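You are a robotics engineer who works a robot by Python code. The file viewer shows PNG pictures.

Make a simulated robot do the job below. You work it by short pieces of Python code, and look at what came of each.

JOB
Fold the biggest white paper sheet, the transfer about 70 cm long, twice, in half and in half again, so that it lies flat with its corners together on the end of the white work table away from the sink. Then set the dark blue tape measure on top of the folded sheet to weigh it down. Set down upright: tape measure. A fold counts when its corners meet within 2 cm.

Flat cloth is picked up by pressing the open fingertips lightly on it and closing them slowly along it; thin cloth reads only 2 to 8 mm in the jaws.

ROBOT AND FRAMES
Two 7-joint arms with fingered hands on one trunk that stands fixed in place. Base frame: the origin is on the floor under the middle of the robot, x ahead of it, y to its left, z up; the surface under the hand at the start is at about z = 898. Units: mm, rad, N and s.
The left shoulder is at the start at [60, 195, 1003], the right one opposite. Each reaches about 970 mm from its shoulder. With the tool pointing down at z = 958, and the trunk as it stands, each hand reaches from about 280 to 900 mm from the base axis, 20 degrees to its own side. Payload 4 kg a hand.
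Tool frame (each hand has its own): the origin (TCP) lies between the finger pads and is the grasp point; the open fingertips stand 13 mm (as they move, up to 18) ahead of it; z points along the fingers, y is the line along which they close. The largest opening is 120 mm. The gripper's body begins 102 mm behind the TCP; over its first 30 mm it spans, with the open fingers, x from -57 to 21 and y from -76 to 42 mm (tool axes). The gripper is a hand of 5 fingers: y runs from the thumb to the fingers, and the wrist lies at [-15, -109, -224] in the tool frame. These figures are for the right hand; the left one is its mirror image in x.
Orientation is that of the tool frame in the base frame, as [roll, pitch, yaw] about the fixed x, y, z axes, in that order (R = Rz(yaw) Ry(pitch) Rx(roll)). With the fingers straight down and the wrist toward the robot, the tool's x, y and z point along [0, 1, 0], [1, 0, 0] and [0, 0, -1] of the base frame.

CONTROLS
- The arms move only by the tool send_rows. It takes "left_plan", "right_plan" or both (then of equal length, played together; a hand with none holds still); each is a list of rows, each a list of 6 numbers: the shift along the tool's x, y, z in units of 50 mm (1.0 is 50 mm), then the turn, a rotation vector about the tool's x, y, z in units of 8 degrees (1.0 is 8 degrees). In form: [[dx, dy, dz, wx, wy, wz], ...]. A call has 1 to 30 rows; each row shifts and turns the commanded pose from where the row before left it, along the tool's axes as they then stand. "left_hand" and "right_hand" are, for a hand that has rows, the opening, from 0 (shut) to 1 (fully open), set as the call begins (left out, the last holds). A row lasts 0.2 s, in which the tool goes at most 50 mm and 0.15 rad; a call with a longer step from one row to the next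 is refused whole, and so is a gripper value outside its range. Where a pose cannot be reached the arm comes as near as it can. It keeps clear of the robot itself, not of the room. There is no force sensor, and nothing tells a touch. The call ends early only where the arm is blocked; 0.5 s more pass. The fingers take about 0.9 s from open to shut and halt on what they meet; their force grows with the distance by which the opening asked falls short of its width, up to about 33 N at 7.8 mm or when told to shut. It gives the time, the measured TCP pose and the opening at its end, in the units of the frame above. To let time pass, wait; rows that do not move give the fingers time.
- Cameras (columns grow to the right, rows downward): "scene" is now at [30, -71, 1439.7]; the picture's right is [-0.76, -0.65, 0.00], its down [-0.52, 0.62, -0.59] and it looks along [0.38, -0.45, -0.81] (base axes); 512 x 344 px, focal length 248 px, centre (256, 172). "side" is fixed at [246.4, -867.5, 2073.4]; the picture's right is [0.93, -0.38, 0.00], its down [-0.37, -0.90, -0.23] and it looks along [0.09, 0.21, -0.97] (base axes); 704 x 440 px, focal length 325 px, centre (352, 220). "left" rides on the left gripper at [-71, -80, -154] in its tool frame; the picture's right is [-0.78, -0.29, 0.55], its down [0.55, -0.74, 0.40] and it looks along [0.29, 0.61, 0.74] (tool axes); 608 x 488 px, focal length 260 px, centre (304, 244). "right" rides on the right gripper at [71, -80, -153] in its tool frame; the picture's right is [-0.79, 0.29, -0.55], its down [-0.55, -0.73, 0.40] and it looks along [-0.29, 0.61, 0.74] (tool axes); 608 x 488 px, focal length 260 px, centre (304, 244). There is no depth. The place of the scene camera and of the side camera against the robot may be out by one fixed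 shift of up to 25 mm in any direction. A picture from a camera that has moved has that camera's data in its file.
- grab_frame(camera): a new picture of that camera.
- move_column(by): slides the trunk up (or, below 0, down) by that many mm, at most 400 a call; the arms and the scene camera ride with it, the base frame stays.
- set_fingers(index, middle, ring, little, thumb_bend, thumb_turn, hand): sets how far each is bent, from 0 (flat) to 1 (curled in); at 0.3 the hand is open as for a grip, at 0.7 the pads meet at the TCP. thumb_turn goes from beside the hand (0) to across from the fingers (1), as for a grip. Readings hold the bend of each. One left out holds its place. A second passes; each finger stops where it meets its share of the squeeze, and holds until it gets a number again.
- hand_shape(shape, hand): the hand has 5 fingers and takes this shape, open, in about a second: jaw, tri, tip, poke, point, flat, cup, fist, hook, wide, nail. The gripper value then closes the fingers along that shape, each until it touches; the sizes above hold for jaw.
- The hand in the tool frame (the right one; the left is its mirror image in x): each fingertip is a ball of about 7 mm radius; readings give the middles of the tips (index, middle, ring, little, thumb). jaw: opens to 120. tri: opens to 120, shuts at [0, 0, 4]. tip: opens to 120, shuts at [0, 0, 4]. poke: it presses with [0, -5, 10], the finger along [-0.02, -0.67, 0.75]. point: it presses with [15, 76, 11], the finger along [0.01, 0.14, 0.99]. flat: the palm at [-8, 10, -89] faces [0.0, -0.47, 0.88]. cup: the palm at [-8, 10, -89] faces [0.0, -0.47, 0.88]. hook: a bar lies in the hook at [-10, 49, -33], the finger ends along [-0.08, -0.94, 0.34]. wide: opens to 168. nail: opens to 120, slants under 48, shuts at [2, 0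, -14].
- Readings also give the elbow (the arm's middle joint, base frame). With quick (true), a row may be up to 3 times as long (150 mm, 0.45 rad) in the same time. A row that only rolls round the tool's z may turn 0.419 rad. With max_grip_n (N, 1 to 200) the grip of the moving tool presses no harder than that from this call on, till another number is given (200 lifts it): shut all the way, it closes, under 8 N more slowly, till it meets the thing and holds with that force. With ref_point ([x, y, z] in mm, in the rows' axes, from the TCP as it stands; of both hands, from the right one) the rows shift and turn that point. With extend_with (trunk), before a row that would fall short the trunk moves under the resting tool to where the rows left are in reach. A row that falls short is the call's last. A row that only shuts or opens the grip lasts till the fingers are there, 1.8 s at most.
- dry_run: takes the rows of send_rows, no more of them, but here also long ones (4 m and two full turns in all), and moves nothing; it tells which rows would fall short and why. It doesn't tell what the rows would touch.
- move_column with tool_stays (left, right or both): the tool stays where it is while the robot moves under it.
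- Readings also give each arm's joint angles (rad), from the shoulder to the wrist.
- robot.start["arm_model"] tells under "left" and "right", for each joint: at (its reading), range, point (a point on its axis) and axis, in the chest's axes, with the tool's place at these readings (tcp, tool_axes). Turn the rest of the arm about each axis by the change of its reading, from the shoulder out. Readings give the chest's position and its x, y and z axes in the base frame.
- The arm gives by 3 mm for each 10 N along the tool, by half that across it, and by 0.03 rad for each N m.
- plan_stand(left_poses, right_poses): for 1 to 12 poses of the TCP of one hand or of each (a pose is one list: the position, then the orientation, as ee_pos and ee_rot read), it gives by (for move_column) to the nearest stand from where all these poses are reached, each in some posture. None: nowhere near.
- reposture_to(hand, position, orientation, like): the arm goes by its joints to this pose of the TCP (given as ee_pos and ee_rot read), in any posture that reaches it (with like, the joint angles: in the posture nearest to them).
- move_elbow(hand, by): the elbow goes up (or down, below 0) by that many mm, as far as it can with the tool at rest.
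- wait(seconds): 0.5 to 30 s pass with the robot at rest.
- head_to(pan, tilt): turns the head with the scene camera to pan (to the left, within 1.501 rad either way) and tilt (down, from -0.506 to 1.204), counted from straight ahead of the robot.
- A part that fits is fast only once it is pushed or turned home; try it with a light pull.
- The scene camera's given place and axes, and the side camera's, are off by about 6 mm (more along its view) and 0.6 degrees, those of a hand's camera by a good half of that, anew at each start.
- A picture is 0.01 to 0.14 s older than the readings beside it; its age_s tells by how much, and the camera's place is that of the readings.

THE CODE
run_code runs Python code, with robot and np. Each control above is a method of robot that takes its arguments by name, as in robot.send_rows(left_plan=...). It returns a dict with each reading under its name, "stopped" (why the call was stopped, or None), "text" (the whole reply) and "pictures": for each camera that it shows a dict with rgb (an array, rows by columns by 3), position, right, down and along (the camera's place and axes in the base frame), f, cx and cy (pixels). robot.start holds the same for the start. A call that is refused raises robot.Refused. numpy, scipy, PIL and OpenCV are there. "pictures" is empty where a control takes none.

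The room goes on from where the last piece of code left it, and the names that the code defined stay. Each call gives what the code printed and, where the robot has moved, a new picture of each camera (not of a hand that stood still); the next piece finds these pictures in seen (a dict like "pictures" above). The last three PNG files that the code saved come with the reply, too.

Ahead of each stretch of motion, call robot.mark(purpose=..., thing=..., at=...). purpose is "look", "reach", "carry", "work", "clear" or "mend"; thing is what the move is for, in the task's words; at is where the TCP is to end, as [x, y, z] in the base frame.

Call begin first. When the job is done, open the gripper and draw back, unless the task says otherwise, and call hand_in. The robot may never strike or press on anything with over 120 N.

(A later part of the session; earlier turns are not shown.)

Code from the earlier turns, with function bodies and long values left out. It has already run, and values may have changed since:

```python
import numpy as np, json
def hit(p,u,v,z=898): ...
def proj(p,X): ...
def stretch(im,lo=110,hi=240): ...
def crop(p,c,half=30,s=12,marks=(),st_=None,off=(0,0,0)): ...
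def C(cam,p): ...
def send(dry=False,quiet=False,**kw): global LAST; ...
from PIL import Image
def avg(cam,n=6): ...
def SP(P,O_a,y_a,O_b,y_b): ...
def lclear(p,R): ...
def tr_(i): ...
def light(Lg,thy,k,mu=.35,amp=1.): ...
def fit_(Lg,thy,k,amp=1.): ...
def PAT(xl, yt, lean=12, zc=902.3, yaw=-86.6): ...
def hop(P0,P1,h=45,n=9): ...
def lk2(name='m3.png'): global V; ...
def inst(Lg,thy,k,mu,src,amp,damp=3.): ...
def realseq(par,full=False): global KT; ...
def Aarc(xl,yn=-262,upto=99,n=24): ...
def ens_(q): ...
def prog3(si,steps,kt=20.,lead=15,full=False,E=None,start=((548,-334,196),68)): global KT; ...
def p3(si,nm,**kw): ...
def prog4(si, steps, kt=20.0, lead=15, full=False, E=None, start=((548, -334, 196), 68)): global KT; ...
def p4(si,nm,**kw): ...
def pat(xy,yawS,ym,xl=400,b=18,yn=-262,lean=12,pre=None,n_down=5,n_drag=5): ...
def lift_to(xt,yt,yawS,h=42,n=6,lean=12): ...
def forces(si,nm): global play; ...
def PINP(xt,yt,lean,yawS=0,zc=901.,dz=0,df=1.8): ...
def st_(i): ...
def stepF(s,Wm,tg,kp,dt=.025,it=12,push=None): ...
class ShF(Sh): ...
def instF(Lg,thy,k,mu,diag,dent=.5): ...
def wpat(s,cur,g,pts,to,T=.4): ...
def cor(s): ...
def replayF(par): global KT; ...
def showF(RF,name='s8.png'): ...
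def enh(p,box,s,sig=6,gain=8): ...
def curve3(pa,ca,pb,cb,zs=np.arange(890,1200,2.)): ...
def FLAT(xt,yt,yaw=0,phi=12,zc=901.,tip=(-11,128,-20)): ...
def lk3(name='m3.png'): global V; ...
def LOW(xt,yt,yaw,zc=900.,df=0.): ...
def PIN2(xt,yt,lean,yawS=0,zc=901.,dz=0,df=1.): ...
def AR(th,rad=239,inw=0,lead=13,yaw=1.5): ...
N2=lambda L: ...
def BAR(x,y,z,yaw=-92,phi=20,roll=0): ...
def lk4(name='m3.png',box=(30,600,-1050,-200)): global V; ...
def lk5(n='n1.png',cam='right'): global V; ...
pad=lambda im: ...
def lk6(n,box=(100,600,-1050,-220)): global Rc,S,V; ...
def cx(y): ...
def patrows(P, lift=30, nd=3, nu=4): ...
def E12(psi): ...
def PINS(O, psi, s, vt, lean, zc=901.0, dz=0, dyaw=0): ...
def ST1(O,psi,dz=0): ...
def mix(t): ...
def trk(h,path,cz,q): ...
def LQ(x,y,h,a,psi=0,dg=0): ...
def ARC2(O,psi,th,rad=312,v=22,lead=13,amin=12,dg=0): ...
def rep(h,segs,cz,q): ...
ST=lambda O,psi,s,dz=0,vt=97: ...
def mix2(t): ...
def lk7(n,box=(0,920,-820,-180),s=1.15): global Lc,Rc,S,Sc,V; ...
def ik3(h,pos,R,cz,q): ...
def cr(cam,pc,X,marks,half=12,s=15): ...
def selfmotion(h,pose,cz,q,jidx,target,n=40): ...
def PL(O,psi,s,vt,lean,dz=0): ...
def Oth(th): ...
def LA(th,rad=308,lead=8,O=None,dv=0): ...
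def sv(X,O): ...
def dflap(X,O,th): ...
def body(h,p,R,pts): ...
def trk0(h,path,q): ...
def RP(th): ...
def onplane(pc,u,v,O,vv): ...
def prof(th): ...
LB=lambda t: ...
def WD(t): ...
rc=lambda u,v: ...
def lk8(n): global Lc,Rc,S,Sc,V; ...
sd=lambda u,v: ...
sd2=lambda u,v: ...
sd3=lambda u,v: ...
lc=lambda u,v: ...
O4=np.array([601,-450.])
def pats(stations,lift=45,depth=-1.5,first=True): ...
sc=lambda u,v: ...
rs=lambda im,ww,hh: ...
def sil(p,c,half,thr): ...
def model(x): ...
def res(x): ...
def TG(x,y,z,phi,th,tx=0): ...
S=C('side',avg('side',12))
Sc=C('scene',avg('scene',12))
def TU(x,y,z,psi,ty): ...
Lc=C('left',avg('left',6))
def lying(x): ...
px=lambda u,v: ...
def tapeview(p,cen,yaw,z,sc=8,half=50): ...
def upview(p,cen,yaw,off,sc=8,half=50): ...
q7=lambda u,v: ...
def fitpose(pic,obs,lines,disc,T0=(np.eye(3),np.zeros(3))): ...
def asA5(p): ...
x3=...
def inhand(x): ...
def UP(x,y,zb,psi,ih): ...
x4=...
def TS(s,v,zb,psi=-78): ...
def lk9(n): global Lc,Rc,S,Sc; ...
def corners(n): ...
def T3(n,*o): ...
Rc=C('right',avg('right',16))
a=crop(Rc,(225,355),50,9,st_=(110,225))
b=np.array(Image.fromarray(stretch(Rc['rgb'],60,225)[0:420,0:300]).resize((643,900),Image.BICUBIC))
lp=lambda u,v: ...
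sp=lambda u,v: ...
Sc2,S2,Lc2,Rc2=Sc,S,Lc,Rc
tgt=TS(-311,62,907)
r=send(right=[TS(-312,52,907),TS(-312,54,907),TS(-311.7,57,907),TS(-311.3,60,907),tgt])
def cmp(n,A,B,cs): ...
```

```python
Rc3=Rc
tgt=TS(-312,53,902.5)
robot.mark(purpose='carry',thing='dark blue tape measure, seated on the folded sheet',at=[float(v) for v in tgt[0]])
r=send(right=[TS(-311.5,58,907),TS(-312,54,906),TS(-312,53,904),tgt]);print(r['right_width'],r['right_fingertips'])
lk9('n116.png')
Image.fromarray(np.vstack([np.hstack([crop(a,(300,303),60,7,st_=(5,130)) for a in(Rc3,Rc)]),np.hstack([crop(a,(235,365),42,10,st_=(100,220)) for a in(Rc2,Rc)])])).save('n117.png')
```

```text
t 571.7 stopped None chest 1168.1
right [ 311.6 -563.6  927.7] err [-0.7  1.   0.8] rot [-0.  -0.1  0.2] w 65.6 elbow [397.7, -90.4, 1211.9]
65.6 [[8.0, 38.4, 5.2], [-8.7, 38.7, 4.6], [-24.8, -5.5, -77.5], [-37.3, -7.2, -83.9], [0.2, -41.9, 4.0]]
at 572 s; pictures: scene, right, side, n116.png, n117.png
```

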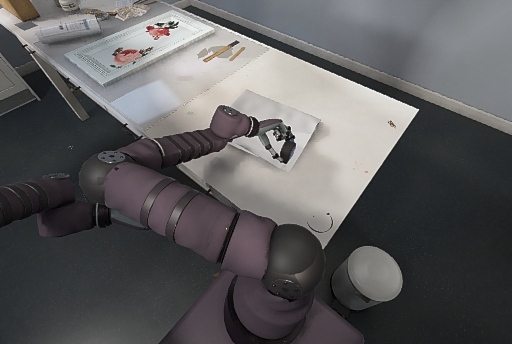

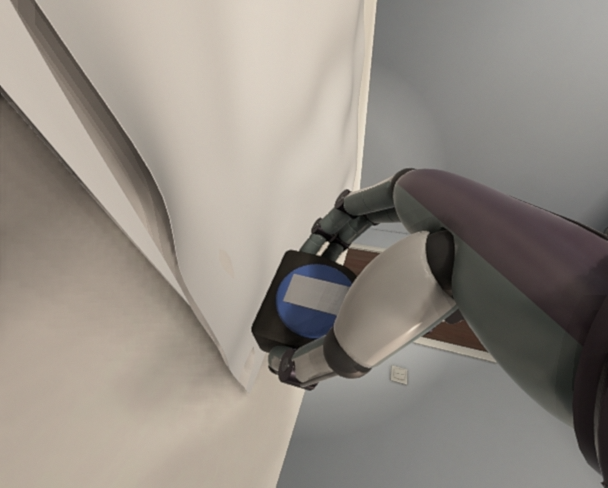

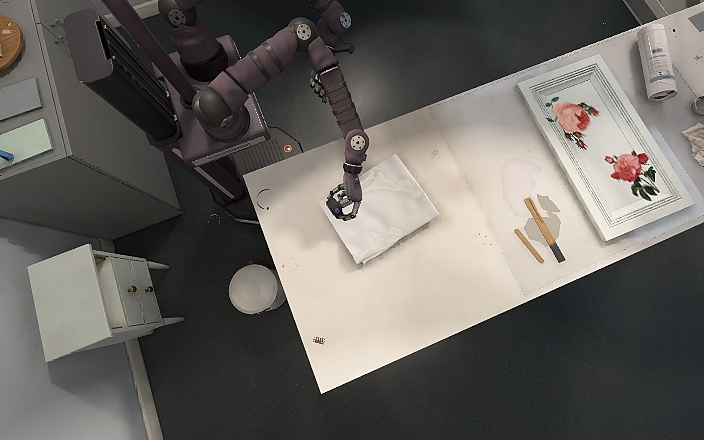

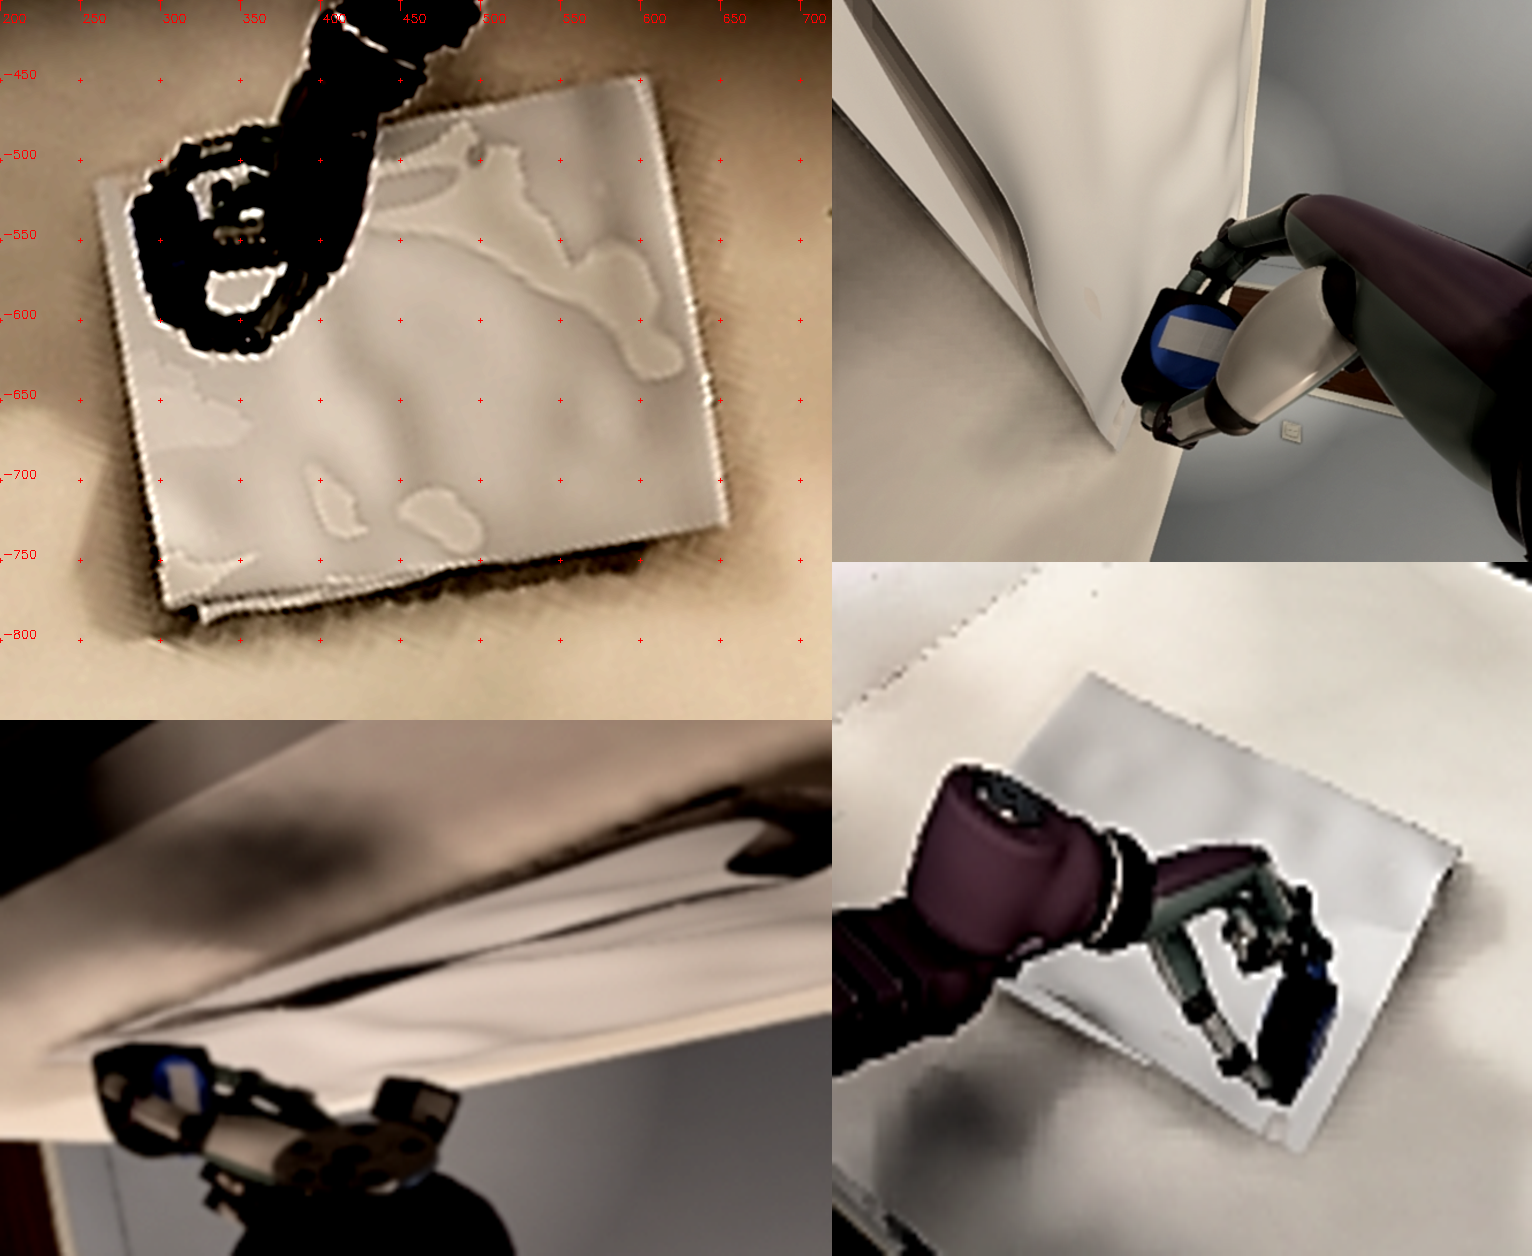

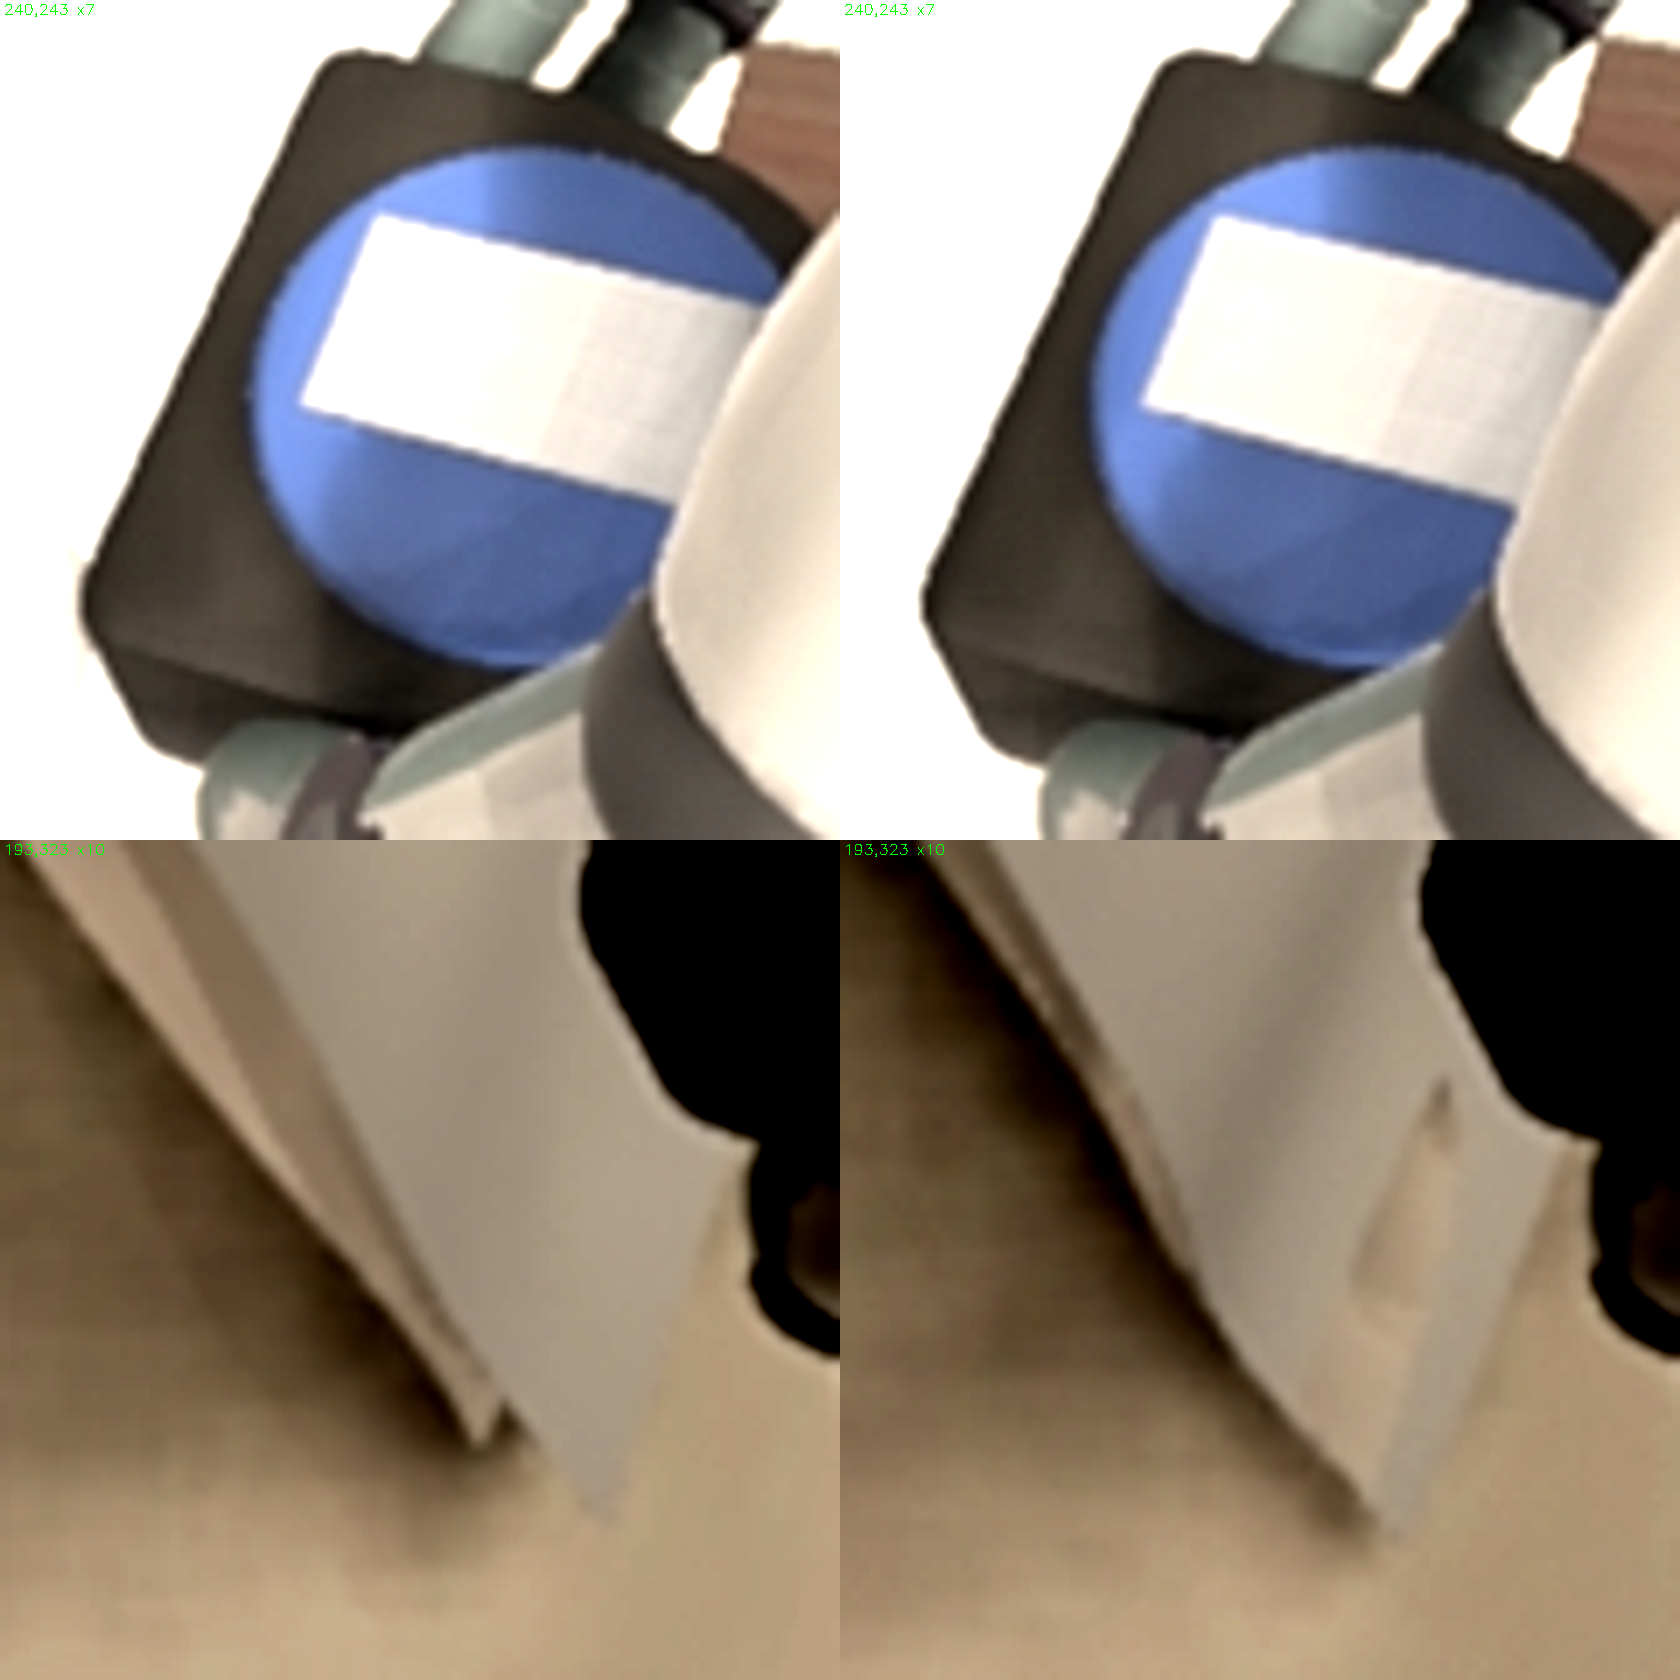

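```python
Sc4,S4,Lc4,Rc4=Sc,S,Lc,Rc
print('top before',sv(hit(Rc,249,393,901),O4))
IH=inhand((x3+x4)/2)
tgt=TS(-311,62,899.3)
robot.mark(purpose='work',thing='top flap of the folded sheet, squared up under the tape measure',at=[float(v) for v in tgt[0]])
r=send(right=[TS(-312,53,900.5),TS(-312,53,899.3),TS(-312,55,899.3),TS(-311.6,58,899.3),TS(-311.2,60.5,899.3),tgt]);print(r['right_width'],r['right_fingertips'])
lk9('n118.png')
Image.fromarray(np.vstack([np.hstack([crop(a,(300,303),60,7,st_=(5,130)) for a in(Rc4,Rc)]),np.hstack([crop(a,(235,370),42,10,st_=(100,220)) for a in(Rc4,Rc)])])).save('n119.png')
cmp('n120.png',S4,S,[(320,202),(361,261),(397,157),(436,213)])
```

```text
top before [-343.4   -8.4    2. ]
t 573.2 stopped None chest 1168.1
right [ 316.4 -571.1  923.8] err [0.5 1.6 0.1] rot [0.1 0.1 0. ] w 65.2 elbow [397.7, -102.2, 1203.7]
65.2 [[9.1, 39.1, 4.9], [-8.7, 38.7, 4.6], [-24.8, -5.5, -77.5], [-37.3, -7.2, -83.9], [-1.7, -41.8, 3.2]]
at 574 s; pictures: scene, right, side, n118.png, n119.png, n120.png
```

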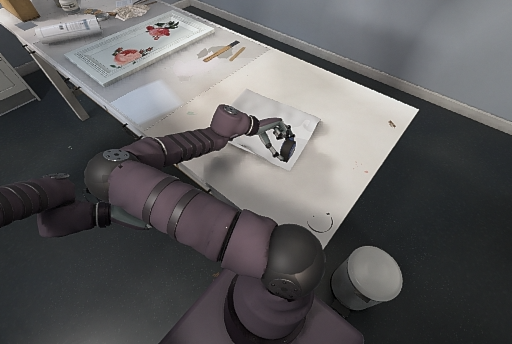

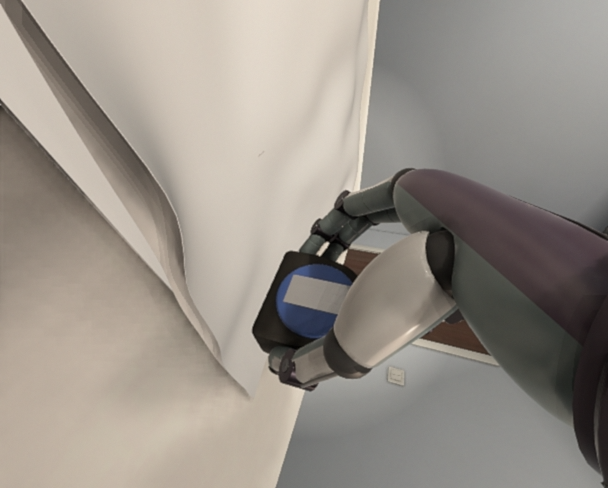

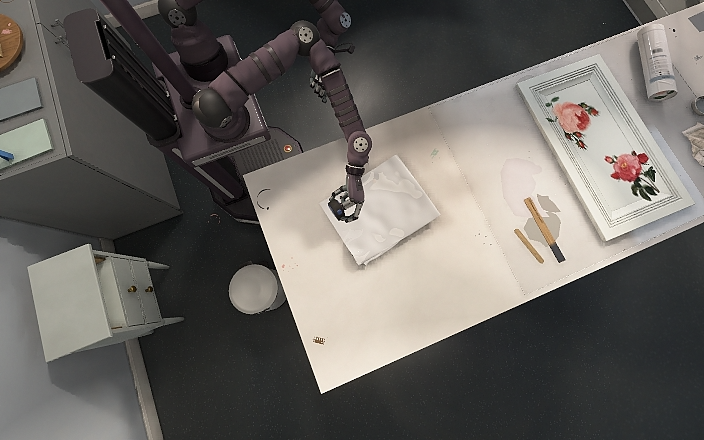

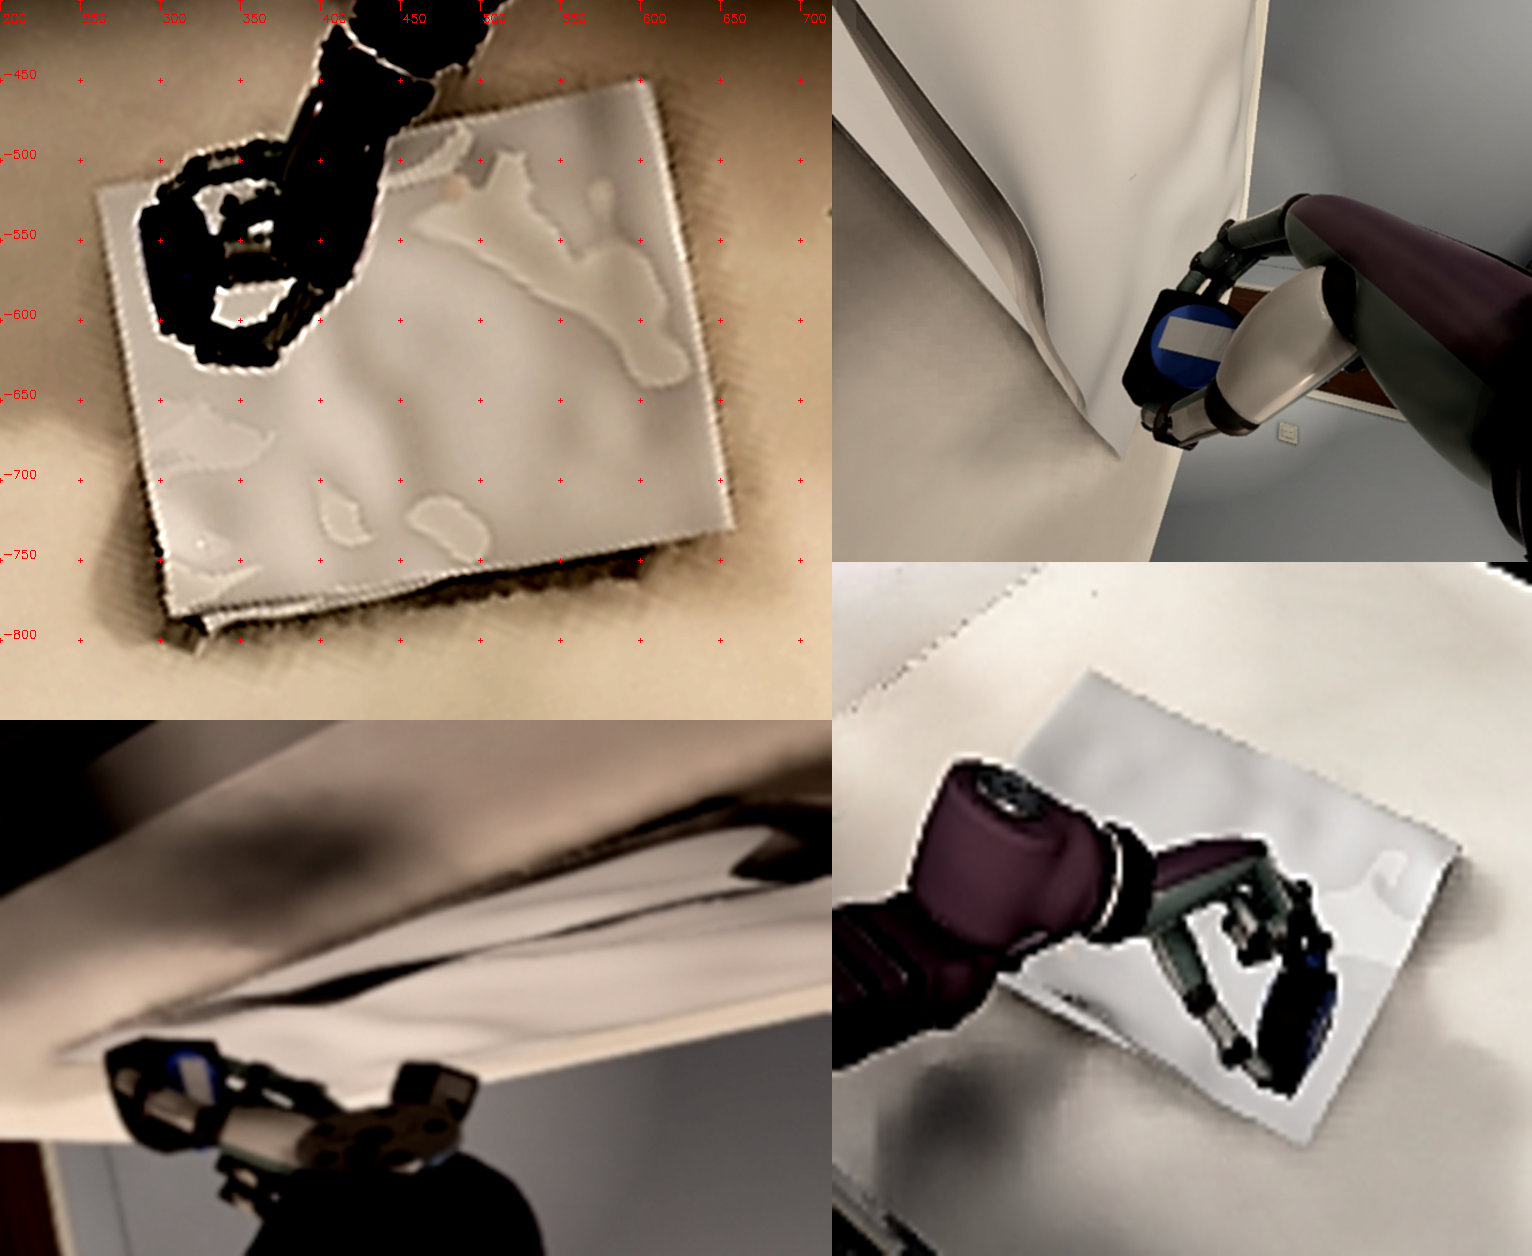

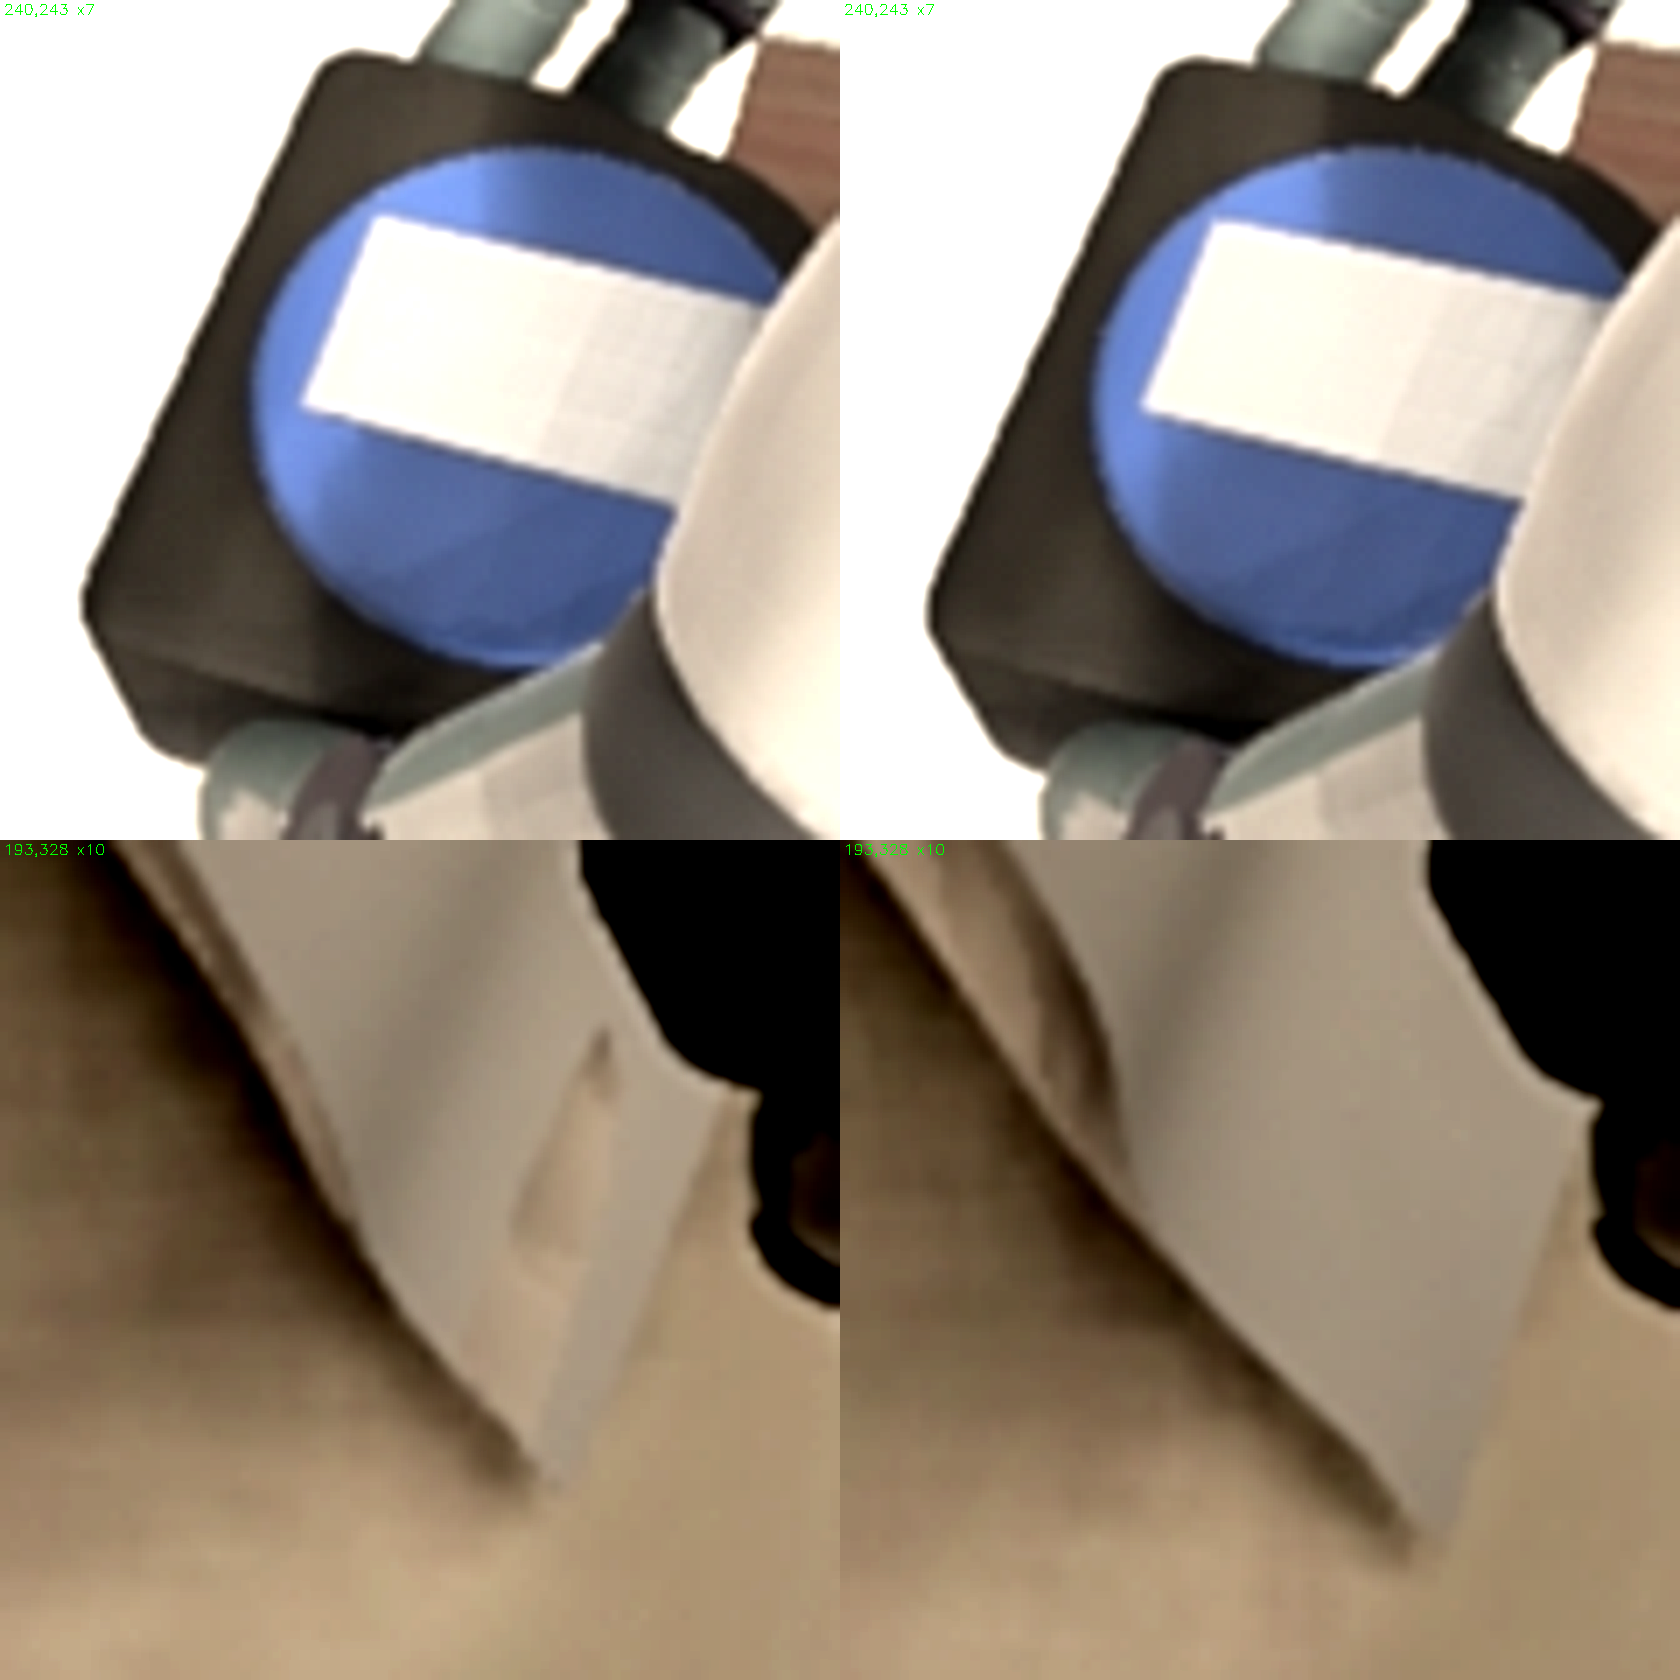

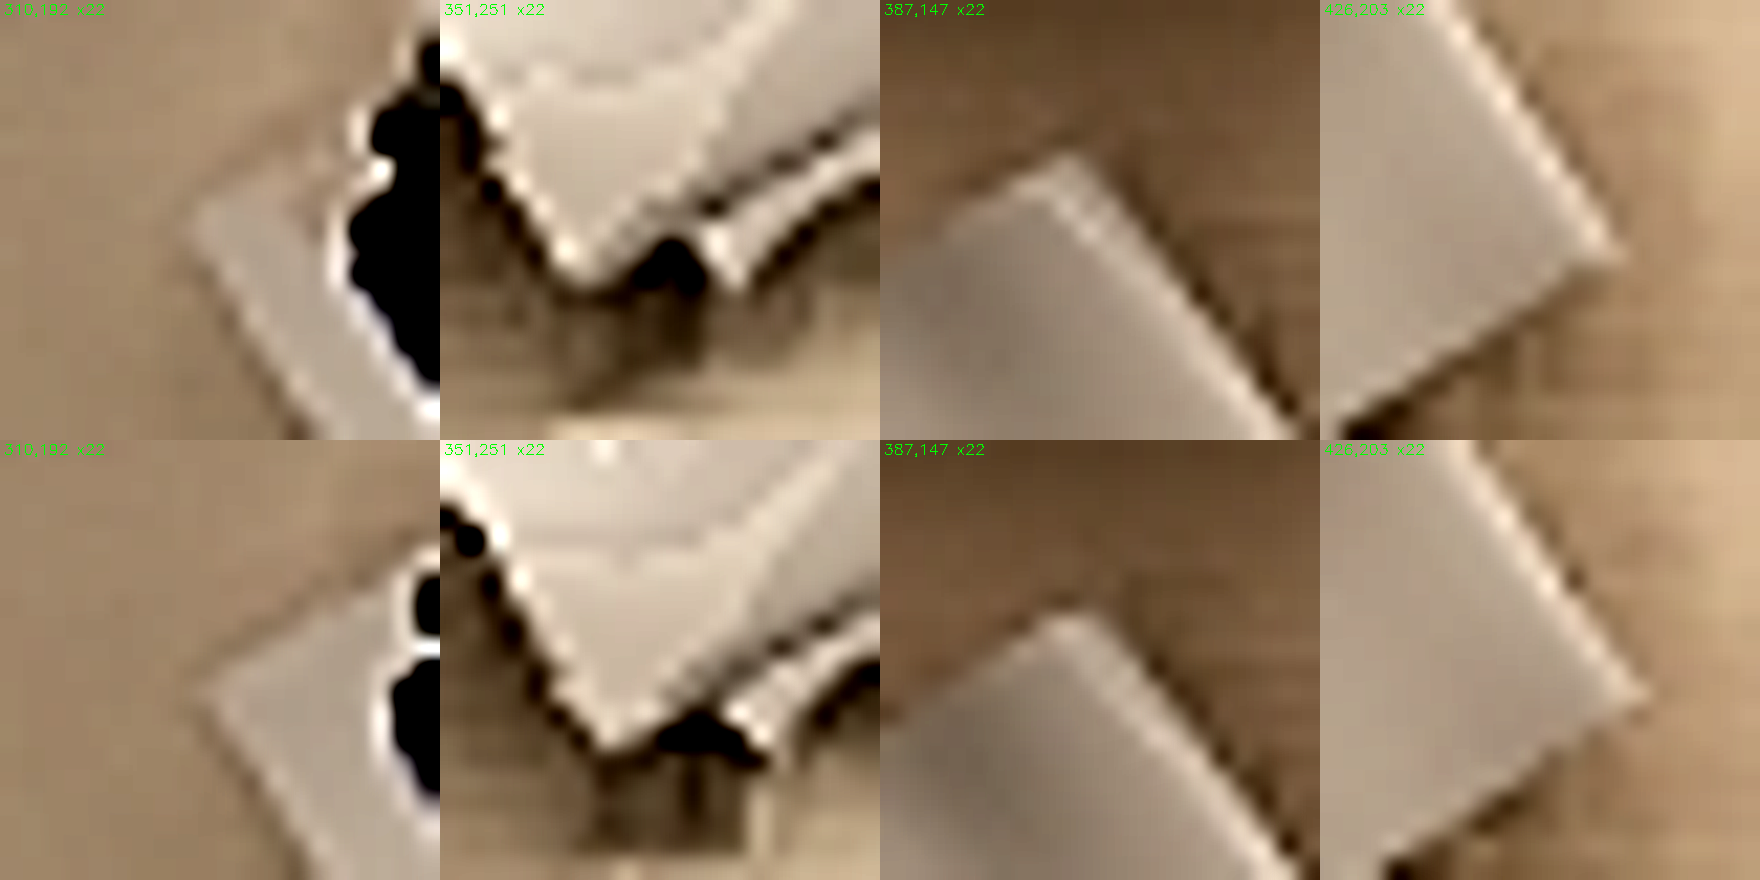

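```python
Sc5,S5,Lc5,Rc5=Sc,S,Lc,Rc
T3('M',(S,440.8,214.4),(Sc,246.6,88.3))
tgt=TS(-310,72,896.3)
robot.mark(purpose='work',thing='top flap of the folded sheet, squared up under the tape measure',at=[float(v) for v in tgt[0]])
r=send(right=[TS(-311,62,897.3),TS(-311,62,896.3),TS(-311,64,896.3),TS(-310.6,67,896.3),TS(-310.2,70,896.3),tgt]);print(r['right_width'],r['right_fingertips'])
lk9('n121.png')
Image.fromarray(np.vstack([np.hstack([crop(a,(300,303),60,7,st_=(5,130)) for a in(Rc5,Rc)]),np.hstack([crop(a,(235,370),42,10,st_=(100,220)) for a in(Rc5,Rc)])])).save('n122.png')
cmp('n123.png',S5,S,[(320,202),(362,262),(397,157),(436,213)])
```

```text
M [-15.  287.   37.4] [array([-0.1,  0.1]), array([-0.1, -0.1])]
t 575.4 stopped None chest 1169.1
right [ 318.9 -581.   923.3] err [-0.   1.3  2.6] rot [0.1 0.1 0.3] w 65.3 elbow [399.3, -107.2, 1199.8]
65.3 [[8.7, 39.8, 4.9], [-9.3, 39.0, 3.4], [-24.8, -5.5, -77.5], [-37.3, -7.2, -83.9], [-0.4, -42.9, 4.8]]
at 576 s; pictures: scene, right, side, n121.png, n122.png, n123.png
```

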